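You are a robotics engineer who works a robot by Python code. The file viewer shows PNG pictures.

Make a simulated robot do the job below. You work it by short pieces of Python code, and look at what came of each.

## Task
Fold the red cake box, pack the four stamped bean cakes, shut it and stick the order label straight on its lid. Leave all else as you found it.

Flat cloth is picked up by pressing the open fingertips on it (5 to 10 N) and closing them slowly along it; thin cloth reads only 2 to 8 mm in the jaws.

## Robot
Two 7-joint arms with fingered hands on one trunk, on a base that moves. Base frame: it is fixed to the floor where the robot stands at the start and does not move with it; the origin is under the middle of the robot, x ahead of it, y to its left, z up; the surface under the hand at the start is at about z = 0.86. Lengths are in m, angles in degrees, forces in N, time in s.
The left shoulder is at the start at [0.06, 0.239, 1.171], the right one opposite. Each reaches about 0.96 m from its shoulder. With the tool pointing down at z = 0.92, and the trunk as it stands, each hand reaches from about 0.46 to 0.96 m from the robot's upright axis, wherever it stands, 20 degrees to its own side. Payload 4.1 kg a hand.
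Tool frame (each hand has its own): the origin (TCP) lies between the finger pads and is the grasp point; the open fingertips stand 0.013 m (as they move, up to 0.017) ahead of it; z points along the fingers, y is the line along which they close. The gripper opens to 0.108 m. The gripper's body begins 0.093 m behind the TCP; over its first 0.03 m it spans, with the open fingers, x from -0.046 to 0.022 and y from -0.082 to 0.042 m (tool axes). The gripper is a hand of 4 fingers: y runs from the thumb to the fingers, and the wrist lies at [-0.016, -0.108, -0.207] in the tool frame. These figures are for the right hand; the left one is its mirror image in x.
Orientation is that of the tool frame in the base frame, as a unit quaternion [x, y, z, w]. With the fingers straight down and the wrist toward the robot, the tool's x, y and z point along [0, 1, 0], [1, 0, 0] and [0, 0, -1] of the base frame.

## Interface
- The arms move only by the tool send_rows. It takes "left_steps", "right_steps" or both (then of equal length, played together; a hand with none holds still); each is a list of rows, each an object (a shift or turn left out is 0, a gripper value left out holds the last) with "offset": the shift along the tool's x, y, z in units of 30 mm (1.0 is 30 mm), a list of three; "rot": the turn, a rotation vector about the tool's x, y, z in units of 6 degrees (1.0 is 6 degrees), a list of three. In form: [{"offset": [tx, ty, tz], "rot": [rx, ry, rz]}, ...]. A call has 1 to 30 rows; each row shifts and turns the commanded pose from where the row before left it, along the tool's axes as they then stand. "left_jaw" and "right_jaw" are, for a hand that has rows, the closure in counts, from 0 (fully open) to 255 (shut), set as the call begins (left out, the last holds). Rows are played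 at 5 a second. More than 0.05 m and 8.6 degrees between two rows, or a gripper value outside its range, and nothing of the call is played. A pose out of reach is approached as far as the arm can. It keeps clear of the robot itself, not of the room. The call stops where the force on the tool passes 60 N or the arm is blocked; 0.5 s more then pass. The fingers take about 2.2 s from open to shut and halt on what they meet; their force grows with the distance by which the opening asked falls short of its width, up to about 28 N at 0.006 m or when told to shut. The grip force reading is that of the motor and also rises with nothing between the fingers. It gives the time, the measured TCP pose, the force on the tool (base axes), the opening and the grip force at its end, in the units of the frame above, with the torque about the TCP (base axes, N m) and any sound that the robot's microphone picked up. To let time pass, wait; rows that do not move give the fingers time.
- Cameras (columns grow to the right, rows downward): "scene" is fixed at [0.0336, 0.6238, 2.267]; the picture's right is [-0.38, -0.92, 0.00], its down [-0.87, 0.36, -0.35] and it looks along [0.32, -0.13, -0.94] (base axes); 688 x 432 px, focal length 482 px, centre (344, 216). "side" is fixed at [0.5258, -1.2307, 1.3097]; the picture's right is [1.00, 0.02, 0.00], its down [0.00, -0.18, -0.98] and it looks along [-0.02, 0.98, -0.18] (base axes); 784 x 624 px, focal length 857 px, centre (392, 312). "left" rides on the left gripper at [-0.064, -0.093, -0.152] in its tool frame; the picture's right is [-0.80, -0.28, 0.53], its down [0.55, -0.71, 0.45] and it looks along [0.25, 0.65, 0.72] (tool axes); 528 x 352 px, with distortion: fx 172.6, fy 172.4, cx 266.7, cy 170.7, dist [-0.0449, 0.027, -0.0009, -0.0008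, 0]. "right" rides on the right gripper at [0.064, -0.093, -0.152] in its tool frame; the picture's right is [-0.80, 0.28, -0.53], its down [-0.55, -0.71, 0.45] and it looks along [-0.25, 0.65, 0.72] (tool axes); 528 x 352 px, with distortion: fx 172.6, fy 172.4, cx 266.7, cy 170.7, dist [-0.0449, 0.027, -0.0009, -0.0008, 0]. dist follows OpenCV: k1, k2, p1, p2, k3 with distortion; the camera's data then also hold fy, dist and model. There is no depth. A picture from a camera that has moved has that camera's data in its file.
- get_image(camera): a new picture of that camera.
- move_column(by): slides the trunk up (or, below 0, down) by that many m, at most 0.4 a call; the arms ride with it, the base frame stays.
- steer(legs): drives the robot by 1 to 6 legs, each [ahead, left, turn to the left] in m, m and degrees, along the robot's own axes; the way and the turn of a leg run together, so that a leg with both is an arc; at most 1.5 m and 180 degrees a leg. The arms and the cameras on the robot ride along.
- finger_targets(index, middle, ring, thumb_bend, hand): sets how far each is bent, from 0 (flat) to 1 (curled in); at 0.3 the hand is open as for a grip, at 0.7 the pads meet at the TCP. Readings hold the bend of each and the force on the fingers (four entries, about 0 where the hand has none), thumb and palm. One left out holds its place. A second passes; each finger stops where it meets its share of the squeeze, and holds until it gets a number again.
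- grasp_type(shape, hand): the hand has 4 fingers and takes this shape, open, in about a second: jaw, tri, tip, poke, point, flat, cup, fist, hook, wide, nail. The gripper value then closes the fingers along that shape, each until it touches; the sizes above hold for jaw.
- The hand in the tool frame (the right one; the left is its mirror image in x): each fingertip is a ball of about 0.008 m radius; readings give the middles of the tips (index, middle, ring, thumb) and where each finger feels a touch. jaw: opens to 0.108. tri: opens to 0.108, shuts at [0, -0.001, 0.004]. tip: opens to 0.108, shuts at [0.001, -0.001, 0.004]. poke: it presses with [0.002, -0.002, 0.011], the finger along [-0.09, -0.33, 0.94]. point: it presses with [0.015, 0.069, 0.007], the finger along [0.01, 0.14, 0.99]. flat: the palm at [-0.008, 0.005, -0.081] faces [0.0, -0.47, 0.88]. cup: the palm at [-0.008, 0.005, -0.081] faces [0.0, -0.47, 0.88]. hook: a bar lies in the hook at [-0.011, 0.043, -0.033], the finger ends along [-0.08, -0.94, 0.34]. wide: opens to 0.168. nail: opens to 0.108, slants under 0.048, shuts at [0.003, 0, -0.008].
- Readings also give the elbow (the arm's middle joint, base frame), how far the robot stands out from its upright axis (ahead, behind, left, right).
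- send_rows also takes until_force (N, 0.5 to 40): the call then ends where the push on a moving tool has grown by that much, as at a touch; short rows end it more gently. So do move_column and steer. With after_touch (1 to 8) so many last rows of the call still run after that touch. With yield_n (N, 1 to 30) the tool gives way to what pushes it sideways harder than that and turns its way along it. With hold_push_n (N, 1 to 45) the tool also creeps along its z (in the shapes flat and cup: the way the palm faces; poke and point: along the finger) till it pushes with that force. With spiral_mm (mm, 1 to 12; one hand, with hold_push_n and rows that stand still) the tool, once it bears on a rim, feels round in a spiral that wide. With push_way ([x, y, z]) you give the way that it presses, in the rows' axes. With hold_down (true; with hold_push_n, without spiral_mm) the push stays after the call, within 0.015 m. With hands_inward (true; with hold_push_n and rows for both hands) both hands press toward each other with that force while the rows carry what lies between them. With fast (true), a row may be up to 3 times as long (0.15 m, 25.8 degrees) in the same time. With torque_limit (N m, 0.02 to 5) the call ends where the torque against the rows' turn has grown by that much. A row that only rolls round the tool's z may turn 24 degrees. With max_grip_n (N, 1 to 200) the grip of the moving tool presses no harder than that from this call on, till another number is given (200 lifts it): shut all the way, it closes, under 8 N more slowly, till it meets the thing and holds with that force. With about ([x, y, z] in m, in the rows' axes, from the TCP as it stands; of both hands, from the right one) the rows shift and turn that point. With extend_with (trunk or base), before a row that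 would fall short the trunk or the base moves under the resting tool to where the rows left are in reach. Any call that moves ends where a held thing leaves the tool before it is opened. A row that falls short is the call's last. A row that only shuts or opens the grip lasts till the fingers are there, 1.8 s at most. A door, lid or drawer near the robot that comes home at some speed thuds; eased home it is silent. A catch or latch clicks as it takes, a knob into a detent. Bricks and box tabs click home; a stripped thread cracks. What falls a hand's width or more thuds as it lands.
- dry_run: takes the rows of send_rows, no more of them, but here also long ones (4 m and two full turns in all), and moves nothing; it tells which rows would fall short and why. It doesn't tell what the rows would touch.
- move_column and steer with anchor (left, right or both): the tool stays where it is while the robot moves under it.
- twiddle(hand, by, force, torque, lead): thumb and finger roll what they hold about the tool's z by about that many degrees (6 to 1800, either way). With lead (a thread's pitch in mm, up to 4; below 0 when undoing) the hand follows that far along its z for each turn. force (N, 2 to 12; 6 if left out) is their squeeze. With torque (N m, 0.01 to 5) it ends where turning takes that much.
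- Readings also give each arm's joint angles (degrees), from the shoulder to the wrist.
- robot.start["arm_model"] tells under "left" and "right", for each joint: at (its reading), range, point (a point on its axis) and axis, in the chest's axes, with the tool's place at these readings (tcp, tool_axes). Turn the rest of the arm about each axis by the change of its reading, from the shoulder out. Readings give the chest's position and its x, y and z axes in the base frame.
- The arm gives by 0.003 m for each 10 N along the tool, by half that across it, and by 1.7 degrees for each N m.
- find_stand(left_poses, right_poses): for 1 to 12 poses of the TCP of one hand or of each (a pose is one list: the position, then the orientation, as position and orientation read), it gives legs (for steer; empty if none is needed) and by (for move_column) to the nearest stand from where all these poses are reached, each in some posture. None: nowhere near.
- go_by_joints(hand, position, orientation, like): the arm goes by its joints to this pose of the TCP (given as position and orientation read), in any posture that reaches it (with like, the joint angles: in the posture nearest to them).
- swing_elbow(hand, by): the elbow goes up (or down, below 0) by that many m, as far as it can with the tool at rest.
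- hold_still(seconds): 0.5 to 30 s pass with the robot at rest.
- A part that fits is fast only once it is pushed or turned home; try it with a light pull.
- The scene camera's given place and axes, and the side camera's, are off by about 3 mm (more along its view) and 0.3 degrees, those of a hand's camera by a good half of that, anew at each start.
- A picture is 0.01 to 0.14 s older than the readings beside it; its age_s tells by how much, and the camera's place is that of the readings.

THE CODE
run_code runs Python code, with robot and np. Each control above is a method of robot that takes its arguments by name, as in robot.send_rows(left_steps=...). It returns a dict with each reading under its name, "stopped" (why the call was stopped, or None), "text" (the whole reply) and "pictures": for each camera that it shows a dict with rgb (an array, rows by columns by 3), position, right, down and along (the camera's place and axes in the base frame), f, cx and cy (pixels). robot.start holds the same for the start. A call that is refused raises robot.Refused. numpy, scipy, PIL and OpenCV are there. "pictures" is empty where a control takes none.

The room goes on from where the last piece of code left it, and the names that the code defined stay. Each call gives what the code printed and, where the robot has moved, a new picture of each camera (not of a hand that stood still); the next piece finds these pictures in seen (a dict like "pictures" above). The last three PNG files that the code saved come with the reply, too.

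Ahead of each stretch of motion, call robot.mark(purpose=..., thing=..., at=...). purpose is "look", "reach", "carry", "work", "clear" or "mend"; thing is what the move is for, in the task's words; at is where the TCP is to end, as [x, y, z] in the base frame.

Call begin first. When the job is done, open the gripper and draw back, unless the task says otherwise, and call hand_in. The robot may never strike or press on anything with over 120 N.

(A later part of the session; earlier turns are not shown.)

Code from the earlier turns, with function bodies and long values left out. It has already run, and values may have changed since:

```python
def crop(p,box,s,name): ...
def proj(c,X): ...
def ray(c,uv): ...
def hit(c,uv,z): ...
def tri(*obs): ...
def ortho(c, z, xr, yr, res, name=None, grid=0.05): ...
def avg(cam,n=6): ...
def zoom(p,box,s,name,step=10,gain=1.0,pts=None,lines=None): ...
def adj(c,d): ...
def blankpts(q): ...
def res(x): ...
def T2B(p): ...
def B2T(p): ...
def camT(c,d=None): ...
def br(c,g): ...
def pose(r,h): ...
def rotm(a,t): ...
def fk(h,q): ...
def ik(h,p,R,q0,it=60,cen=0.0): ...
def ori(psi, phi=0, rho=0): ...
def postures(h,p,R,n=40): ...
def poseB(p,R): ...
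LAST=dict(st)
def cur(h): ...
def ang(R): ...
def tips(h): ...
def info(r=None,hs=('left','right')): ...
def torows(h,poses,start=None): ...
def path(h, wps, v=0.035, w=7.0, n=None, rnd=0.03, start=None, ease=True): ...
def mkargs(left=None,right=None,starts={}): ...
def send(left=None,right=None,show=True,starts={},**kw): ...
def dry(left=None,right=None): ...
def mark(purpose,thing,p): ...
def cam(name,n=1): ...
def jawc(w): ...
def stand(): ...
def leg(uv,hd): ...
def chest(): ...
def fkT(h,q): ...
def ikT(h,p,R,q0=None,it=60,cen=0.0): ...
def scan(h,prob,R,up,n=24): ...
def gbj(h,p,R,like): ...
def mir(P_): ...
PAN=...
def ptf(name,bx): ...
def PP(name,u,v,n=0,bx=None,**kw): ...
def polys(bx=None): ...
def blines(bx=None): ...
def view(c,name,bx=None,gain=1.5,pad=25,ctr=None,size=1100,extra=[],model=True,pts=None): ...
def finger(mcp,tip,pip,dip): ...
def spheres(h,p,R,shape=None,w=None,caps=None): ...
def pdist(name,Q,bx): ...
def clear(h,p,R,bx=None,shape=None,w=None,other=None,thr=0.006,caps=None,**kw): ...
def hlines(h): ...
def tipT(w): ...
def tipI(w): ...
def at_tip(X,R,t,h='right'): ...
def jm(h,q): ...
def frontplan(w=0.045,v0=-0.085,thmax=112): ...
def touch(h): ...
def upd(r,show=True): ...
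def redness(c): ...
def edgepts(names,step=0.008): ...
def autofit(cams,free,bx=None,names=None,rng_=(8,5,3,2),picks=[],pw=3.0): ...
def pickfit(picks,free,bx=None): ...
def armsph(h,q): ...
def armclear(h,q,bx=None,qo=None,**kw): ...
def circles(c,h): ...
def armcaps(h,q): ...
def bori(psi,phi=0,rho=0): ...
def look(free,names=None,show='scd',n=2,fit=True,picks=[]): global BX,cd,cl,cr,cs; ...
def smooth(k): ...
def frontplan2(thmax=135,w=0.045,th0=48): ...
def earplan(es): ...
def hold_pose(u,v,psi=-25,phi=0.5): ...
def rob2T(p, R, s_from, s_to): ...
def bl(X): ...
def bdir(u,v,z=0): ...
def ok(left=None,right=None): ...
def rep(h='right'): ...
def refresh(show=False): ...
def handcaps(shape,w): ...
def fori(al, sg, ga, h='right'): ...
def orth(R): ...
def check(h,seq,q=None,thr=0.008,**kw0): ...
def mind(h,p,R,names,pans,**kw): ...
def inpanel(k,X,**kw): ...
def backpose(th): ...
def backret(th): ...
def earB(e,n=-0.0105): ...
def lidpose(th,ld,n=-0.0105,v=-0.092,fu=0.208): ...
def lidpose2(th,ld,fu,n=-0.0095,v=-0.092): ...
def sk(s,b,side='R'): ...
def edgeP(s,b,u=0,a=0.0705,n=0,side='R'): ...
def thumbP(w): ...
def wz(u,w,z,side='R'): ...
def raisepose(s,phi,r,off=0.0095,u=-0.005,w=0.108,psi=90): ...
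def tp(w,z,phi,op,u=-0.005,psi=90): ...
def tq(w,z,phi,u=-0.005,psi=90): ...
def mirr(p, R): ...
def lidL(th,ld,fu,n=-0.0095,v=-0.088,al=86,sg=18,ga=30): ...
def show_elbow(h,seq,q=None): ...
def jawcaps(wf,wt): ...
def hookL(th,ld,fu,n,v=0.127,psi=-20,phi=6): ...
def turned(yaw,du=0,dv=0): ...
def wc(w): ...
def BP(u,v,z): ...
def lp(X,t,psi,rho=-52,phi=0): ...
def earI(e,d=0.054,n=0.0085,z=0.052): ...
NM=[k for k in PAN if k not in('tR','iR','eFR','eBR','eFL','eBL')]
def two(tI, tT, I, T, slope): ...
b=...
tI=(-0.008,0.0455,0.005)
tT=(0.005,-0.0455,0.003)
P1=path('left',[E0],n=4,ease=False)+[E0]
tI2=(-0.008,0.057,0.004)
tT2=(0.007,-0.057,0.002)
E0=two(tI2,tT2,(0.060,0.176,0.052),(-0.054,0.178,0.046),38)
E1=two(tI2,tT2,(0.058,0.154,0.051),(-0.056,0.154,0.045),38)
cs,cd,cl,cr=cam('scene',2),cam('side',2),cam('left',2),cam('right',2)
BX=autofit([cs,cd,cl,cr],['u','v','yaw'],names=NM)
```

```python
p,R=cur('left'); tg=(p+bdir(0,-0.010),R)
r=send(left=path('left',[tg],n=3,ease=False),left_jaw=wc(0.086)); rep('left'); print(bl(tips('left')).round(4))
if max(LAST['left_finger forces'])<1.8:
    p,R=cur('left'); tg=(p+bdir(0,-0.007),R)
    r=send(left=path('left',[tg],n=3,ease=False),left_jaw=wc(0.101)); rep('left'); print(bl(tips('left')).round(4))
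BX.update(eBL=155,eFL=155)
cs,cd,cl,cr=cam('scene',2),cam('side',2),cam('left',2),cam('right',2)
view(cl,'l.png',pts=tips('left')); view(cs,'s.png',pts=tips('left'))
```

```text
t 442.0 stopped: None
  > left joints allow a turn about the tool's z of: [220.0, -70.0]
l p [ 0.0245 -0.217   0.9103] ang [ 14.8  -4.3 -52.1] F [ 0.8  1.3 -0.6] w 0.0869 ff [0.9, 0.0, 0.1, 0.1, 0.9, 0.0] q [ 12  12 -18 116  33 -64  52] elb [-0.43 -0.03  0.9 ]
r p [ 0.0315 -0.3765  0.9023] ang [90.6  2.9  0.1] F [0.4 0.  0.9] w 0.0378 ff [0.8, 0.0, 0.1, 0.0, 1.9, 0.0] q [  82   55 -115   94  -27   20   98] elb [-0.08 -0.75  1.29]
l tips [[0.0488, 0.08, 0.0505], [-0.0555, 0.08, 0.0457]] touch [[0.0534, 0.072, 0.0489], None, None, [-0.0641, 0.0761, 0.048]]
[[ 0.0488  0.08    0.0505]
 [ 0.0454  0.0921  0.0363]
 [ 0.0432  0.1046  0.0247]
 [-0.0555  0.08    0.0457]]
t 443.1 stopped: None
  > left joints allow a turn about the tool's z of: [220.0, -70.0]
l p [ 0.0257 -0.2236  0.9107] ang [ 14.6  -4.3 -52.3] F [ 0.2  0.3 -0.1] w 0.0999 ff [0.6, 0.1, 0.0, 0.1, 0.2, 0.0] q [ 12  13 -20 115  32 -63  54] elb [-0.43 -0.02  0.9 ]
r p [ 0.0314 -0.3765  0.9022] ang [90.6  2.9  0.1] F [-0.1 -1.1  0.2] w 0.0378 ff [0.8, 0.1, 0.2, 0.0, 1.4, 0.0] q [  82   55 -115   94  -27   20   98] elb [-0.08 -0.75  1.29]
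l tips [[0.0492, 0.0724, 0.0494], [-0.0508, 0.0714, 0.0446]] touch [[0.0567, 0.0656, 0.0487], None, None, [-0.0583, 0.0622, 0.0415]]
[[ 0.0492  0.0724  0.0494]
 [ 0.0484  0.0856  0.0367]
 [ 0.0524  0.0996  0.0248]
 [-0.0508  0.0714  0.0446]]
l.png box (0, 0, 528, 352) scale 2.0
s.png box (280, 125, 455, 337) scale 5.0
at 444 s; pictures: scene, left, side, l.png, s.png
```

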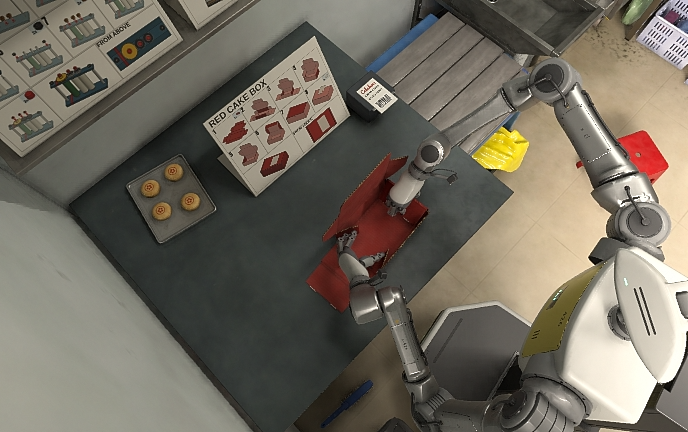

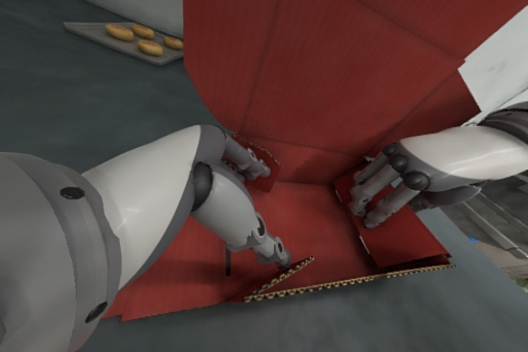

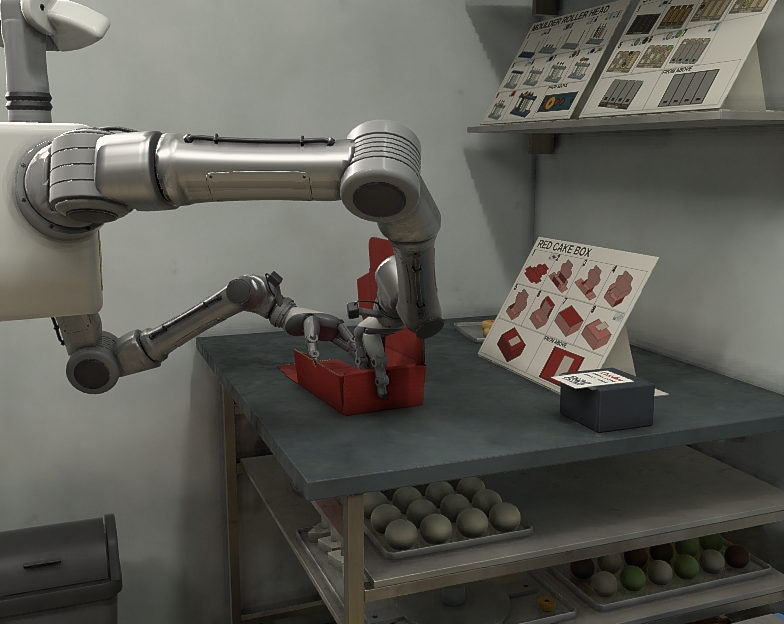

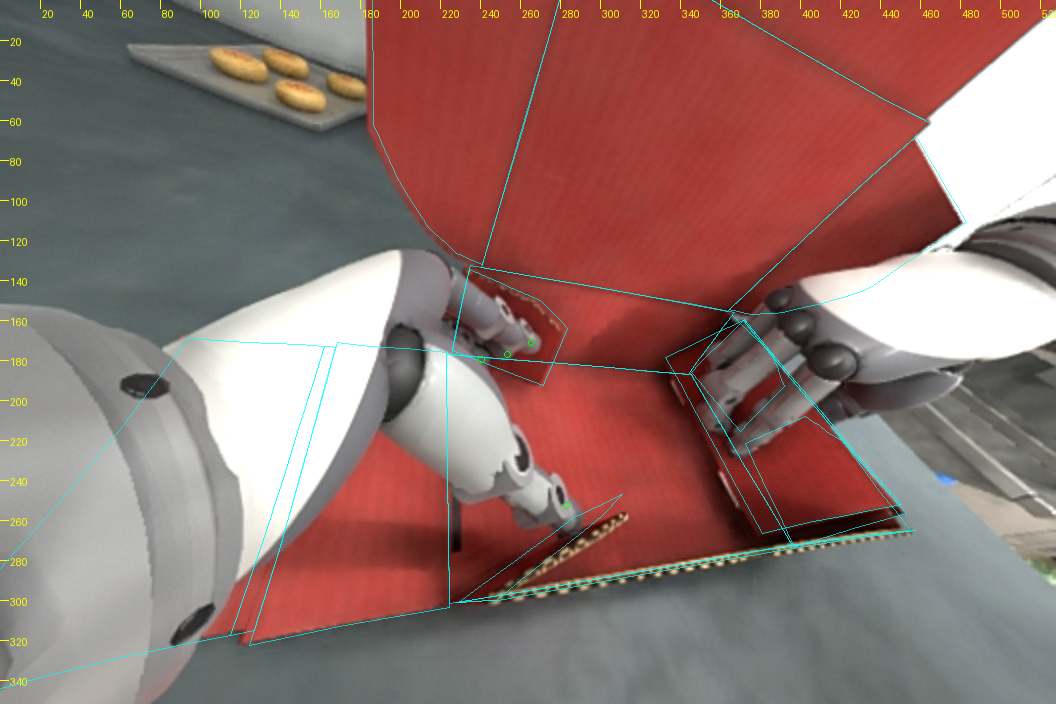

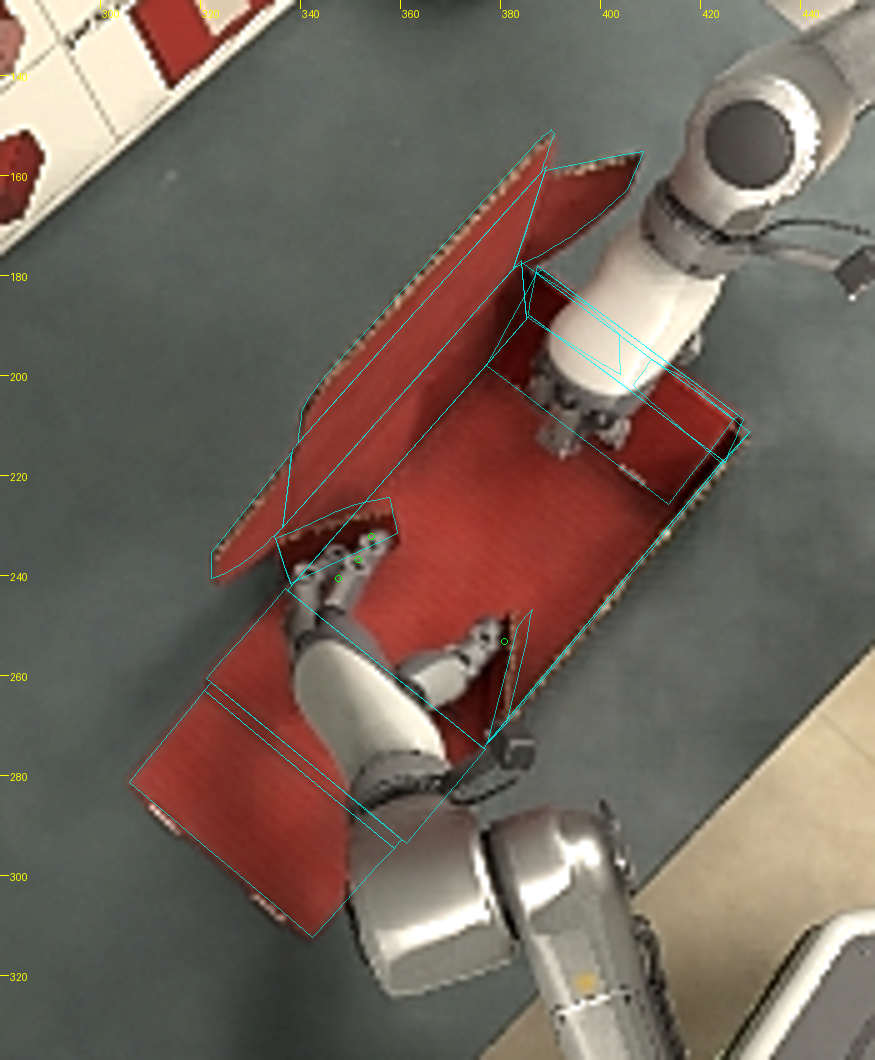

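```python
tI3=(-0.0085,0.0745,-0.004); tT3=(0.009,-0.0745,-0.004)
J0=two(tI2,tT2,(0.058,0.142,0.052),(-0.056,0.142,0.055),30)
J1=two(tI3,tT3,(0.098,0.142,0.058),(-0.048,0.140,0.094),21)
for t in (tI3,(0.010,0.075,-0.004),(0.028,0.075,-0.008),tT3): print(bl(J1[0]+J1[1]@t).round(4))
print(check('left',[('J1',J1,dict(eBL=83,eFL=83))],shape='jaw',w=0.133,thr=0.02))
P1=path('left',[J0],v=0.016,w=4,ease=False); P2=path('left',[J1],n=6,start=J0)
if ok(left=P1+P2):
    mark('reach','front and back walls of the cake box',J1[0])
    r=send(left=P1,show=False)
    r=send(left=path('left',[J1],n=6),left_jaw=wc(0.133)); print(LAST['left_fingertips'])
    BX.update(eBL=83,eFL=83)
    cs,cd,cl,cr=cam('scene',3),cam('side',3),cam('left',3),cam('right',3)
    BX=autofit([cs,cd,cl,cr],['u','v','yaw'],names=NM); print(bl(tips('left')).round(4))
    view(cl,'l.png',pts=tips('left')); view(cs,'s.png',pts=tips('left')); view(cr,'r.png',pts=tips('left'))
```

```text
[0.0978 0.142  0.058 ]
[0.092  0.1484 0.0417]
[0.0861 0.1584 0.0273]
[-0.0478  0.14    0.094 ]
J1 i3-back 13, m3-back 18, t3-eFL 14, i3-eBL 13, m3-eBL 18, i2-wL 16, i3-wL 17, r2-sL 20, r3-sL 17, r3-table 18, | other t3-m1 160 || j4:38  [ 18  19  -8 106  60 -68  59] arm: table 111 box 130(iL) other 291 wall 259
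[ 18.0113  18.8435  -7.9547 106.0325  60.3235 -68.4131  58.7442]
t 447.3 stopped: None
  > left joints allow a turn about the tool's z of: [130.0, -150.0]
l p [ 0.0482 -0.1623  0.9355] ang [ 50.2 -46.  -61. ] F [-0.3  0.1 -0.3] w 0.1323 ff [0.0, 0.0, 0.0, 0.0, 0.0, 0.0] q [ 18  20  -9 107  60 -68  60] elb [-0.39  0.03  0.93]
r p [ 0.0315 -0.3761  0.9022] ang [90.6  2.9  0.1] F [-0.4 -0.  -0.4] w 0.0365 ff [0.8, 0.0, 0.2, 0.0, 1.2, 0.1] q [  82   55 -115   94  -27   20   98] elb [-0.09 -0.74  1.29]
[[-0.0093, 0.0735, -0.0039], [0.0089, 0.0743, -0.0035], [0.0284, 0.0751, -0.0084], [0.0088, -0.0728, -0.0046]]
{'u': 0.0346, 'v': -0.2978, 'yaw': 4.8} n 558 med 0.62
[[ 0.0972  0.1383  0.0578]
 [ 0.0916  0.1442  0.0414]
 [ 0.086   0.1554  0.0257]
 [-0.046   0.1373  0.0931]]
l.png box (6, 0, 528, 352) scale 2.0
s.png box (280, 126, 455, 338) scale 5.0
r.png box (148, 0, 528, 352) scale 3.0
at 447 s; pictures: scene, left, side, l.png, s.png, r.png
```

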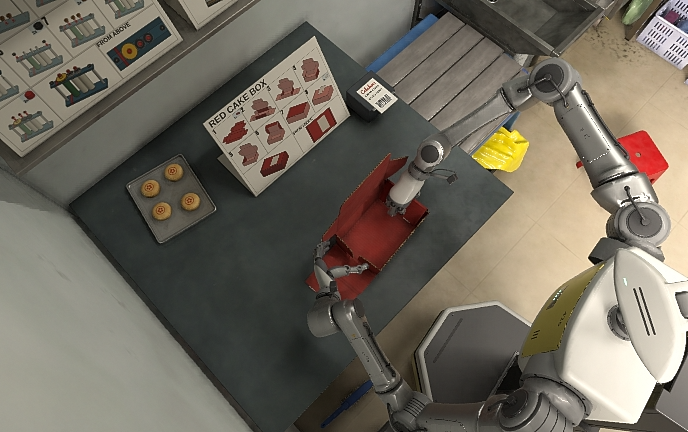

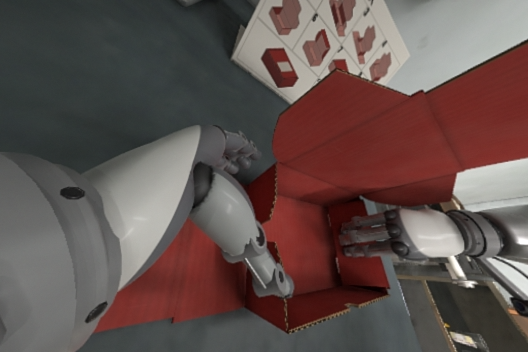

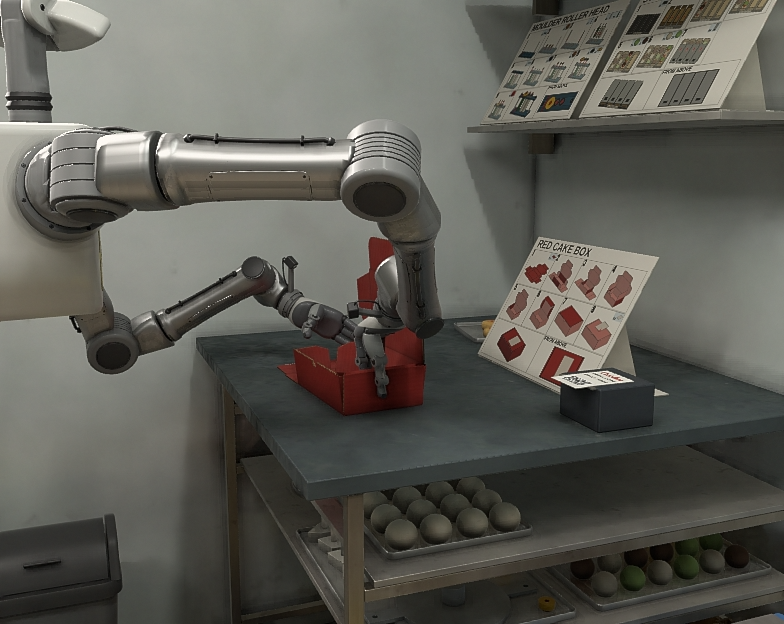

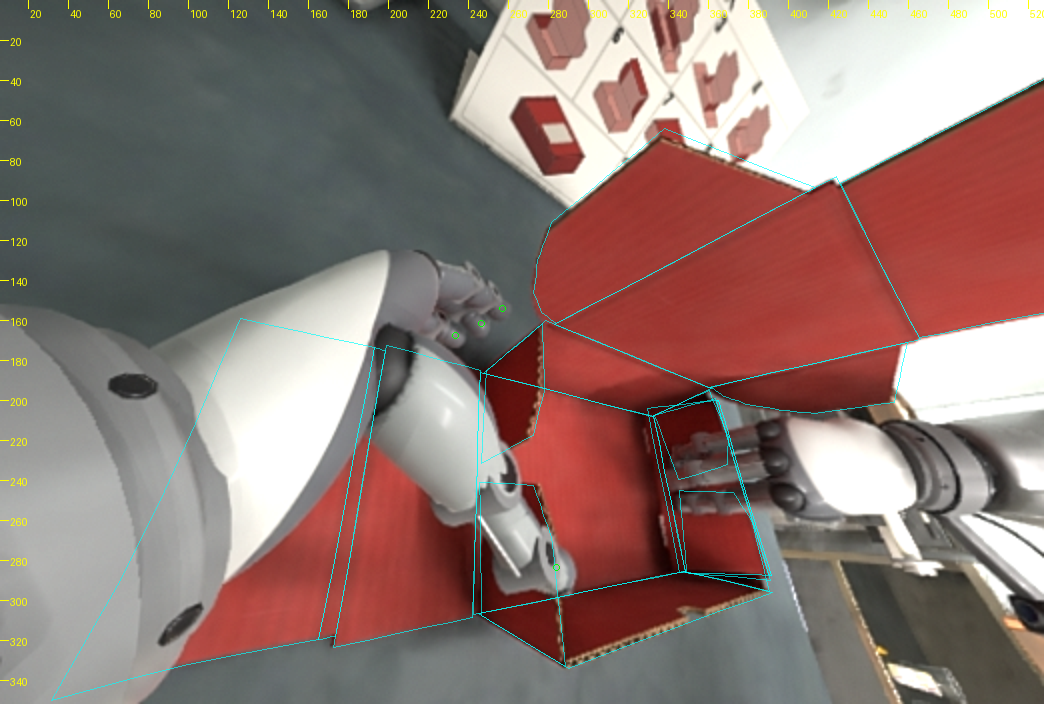

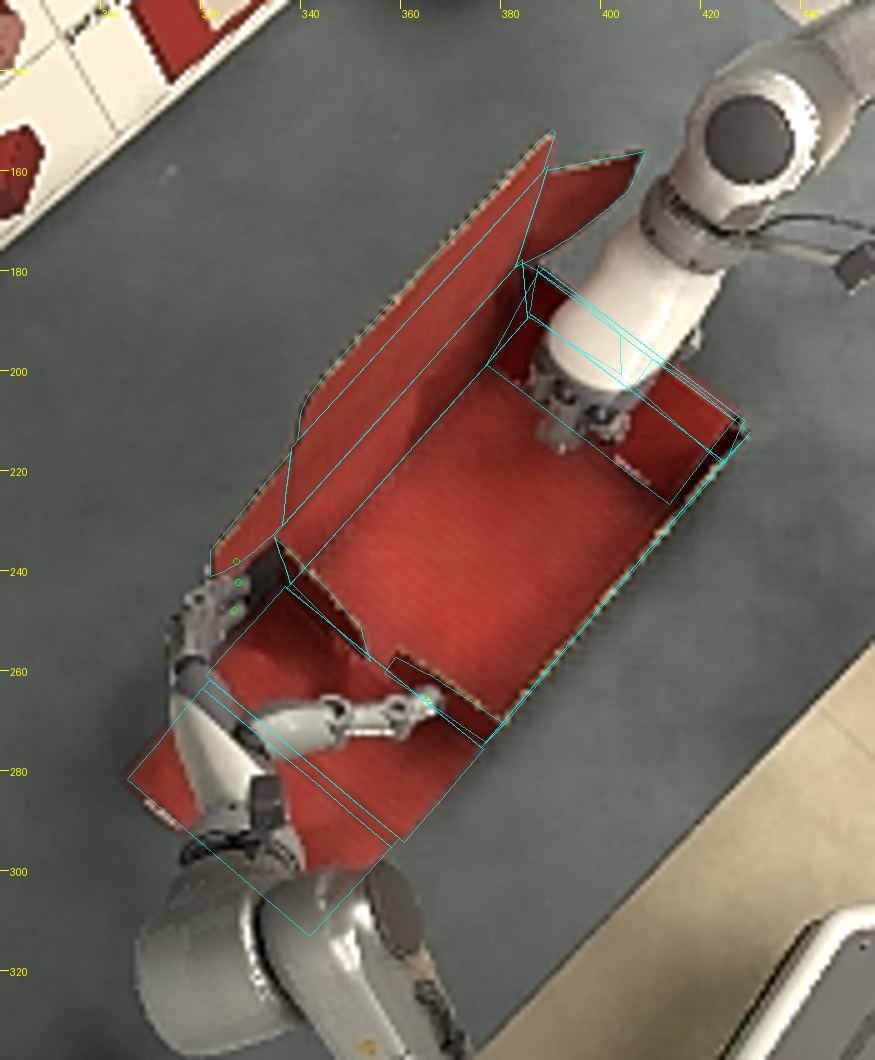

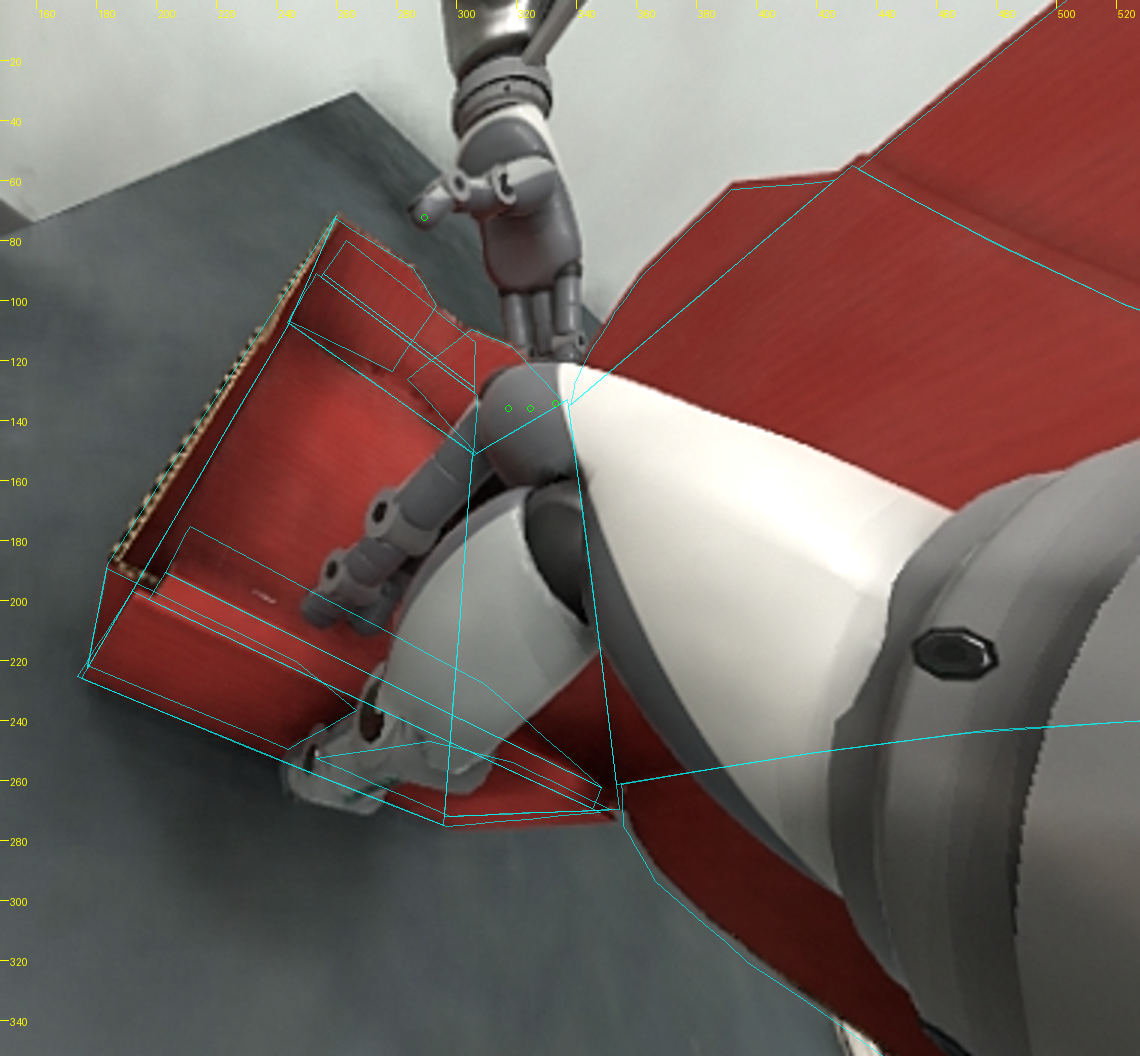

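```python
F_=LAST['left_fingertips']
J2=two(F_[0],F_[3],(0.100,0.110,0.059),(-0.043,0.112,0.092),19)
J3=two(F_[0],F_[3],(0.099,0.108,0.053),(-0.046,0.111,0.076),19)
for t in F_: print(bl(J3[0]+J3[1]@t).round(4))
P1=path('left',[J2],n=4); P2=path('left',[J3],n=8,ease=False,start=J2)
if ok(left=P1+P2):
    mark('work','front and back walls of the cake box',J3[0])
    r=send(left=P1,show=False); print(LAST['left_finger forces'])
    r=send(left=path('left',[J3],n=8,ease=False),until_force=5); rep('left'); print(bl(tips('left')).round(4))
    cs,cd,cl,cr=cam('scene',2),cam('side',2),cam('left',2),cam('right',2)
    view(cl,'l.png',pts=tips('left')); view(cd,'d.png'); view(cr,'r.png',pts=tips('left'))
```

```text
[0.0993 0.108  0.053 ]
[0.0953 0.1135 0.0361]
[0.0912 0.1244 0.0196]
[-0.0463  0.111   0.076 ]
[0.0, 0.0, 0.1, 0.1, 0.0, 0.0]
t 450.5 stopped: None
  > left joints allow a turn about the tool's z of: [120.0, -160.0]
l p [ 0.0523 -0.1892  0.9248] ang [ 43.8 -40.4 -65.4] F [0.2 0.1 3.7] w 0.1323 ff [0.0, 0.1, 0.0, 0.0, 3.9, 0.0] q [ 17  17 -10 105  61 -63  54] elb [-0.4   0.01  0.92]
r p [ 0.0314 -0.3762  0.9022] ang [90.6  2.9  0.1] F [ 0.7 -0.3  0.5] w 0.0366 ff [0.6, 0.0, 0.0, 0.0, 1.0, 0.0] q [  82   55 -115   94  -27   20   98] elb [-0.09 -0.74  1.29]
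l tips [[0.1002, 0.1088, 0.0531], [-0.0469, 0.1124, 0.0763]] touch [None, None, None, [-0.0448, 0.1176, 0.0711]]
[[ 0.1002  0.1088  0.0531]
 [ 0.0962  0.1143  0.0362]
 [ 0.0922  0.1253  0.0198]
 [-0.0469  0.1124  0.0763]]
l.png box (0, 0, 528, 352) scale 2.0
d.png box (250, 210, 451, 440) scale 5.0
r.png box (148, 0, 528, 352) scale 3.0
at 450 s; pictures: scene, left, side, l.png, d.png, r.png
```

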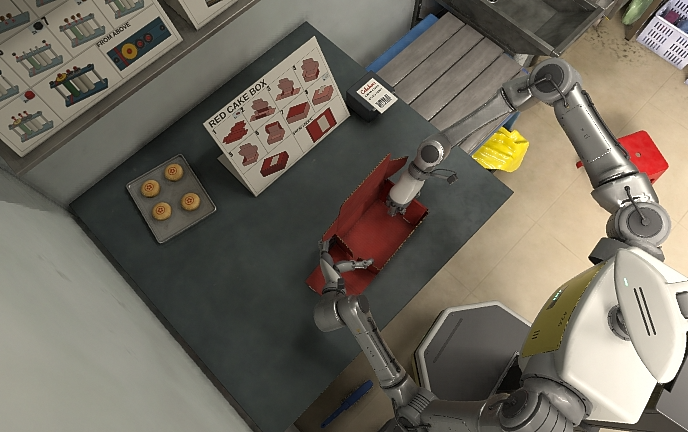

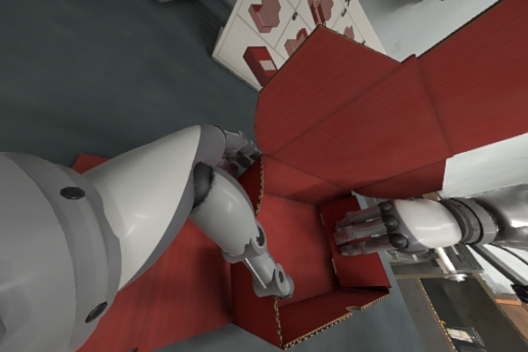

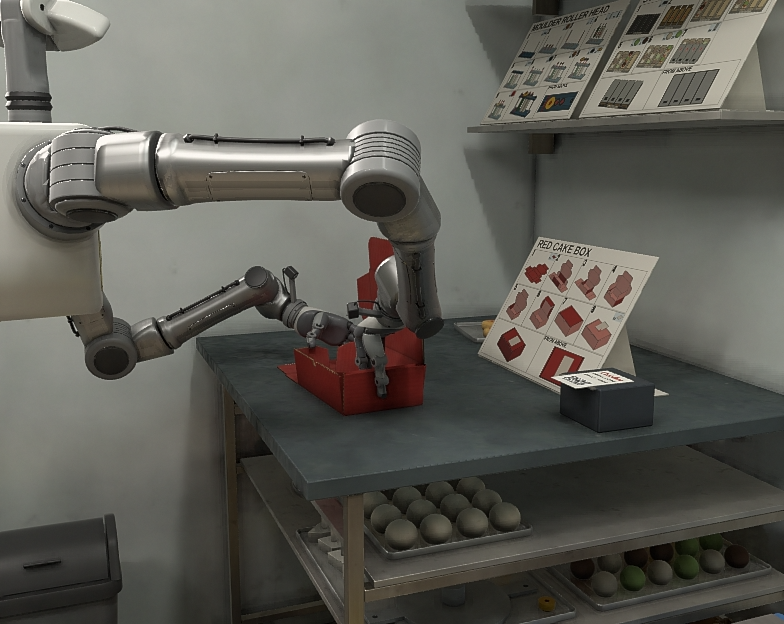

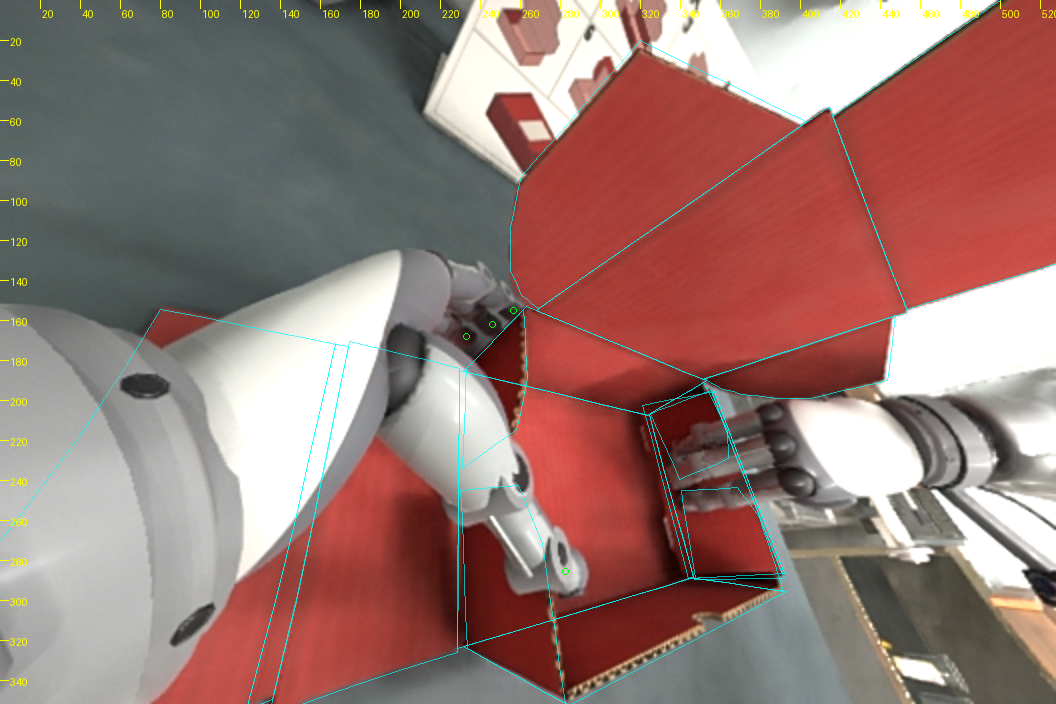

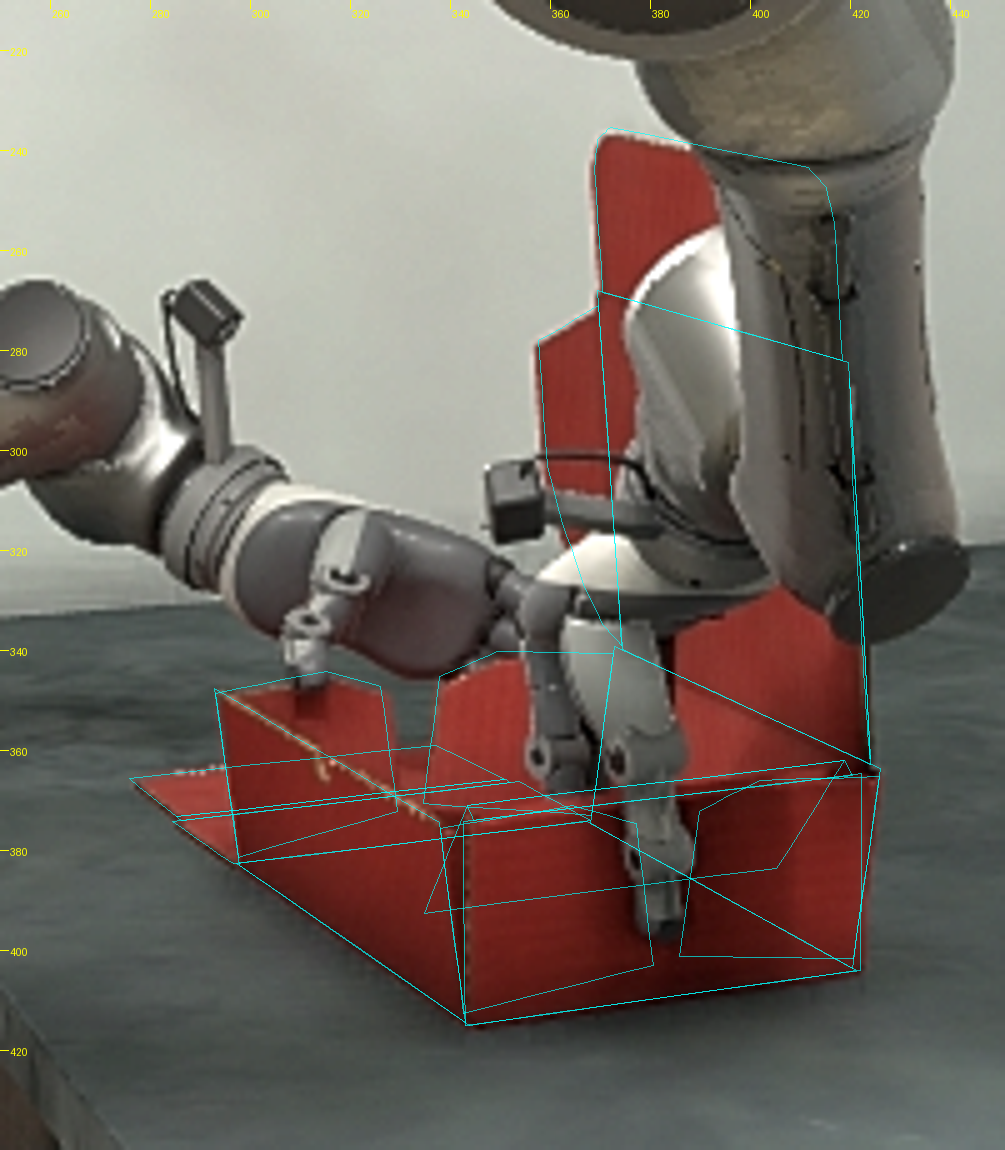

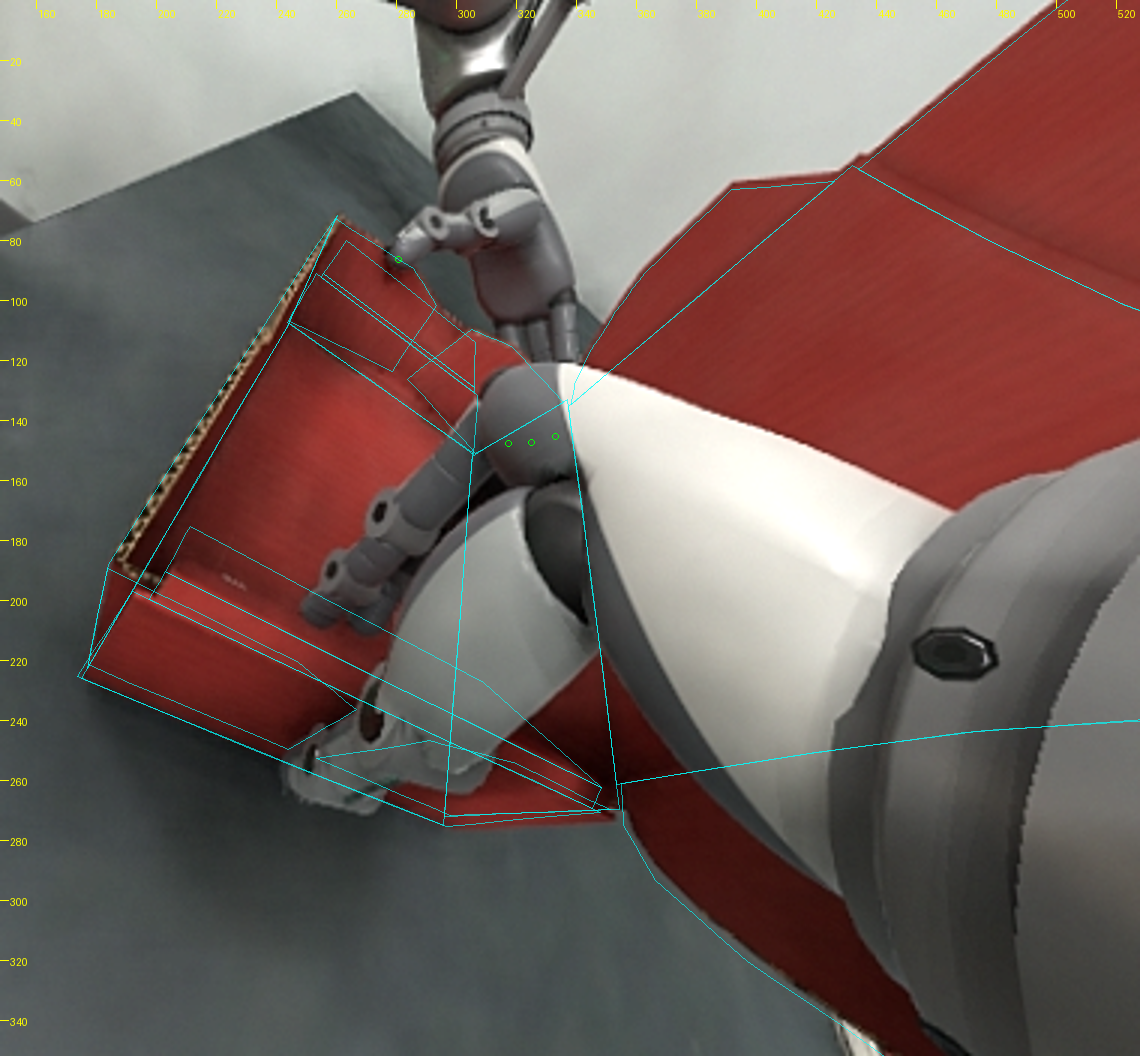

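```python
p,R=cur('left'); tg=(p+bdir(-0.002,0.003,-0.001),R)
r=send(left=path('left',[tg],n=4,ease=False)+[tg]*5,left_jaw=wc(0.106),max_grip_n=9); rep('left'); print(bl(tips('left')).round(4)); rep()
cs,cd,cl,cr=cam('scene',2),cam('side',2),cam('left',2),cam('right',2)
b=autofit([cs,cd,cl,cr],['u','v','yaw','front','back','lid'],names=NM)
view(cl,'l.png',bx=b,pts=tips('left')); view(cd,'d.png',model=False); view(cr,'r.png',model=False)
```

```text
t 452.3 stopped: stopped in row 5 (left hand): the held thing left the tool; the commanded pose is now the measured one
  > left joints allow a turn about the tool's z of: [120.0, -160.0]
  > stopped in row 5 (left hand): the held thing left the tool; the commanded pose is now the measured one
l p [ 0.0492 -0.1854  0.9232] ang [ 43.8 -40.1 -65.6] F [ 1.1  0.2 -1. ] w 0.0942 ff [0.5, 0.0, 0.0, 0.1, 0.0, 0.0] q [ 16  17 -10 105  61 -63  53] elb [-0.4   0.01  0.92]
r p [ 0.0314 -0.3761  0.9022] ang [90.6  2.9  0.1] F [0.1 0.6 0.1] w 0.0356 ff [0.0, 0.0, 0.8, 0.0, 1.2, 0.1] q [  82   55 -115   94  -27   20   98] elb [-0.09 -0.75  1.29]
l tips [[0.0745, 0.1041, 0.0546], [-0.0204, 0.1067, 0.0675]] touch [[0.0669, 0.104, 0.0553], None, None, None]
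[[ 0.0745  0.1041  0.0546]
 [ 0.0726  0.1115  0.0375]
 [ 0.0796  0.1232  0.0195]
 [-0.0204  0.1067  0.0675]]
r tips [[-0.0174, -0.0781, 0.0366], [-0.0077, -0.1286, 0.0361]] touch [None, None, [0.0192, -0.0836, 0.0365], [-0.0086, -0.1194, 0.0365]]
{'u': 0.0227, 'v': -0.2983, 'yaw': 10.4, 'front': 86.4, 'back': 79.8, 'lid': 14.9} n 524 med 0.46
l.png box (0, 0, 528, 352) scale 2.0
d.png box (250, 210, 451, 440) scale 5.0
r.png box (148, 0, 528, 352) scale 3.0
at 453 s; pictures: scene, left, side, l.png, d.png, r.png
```

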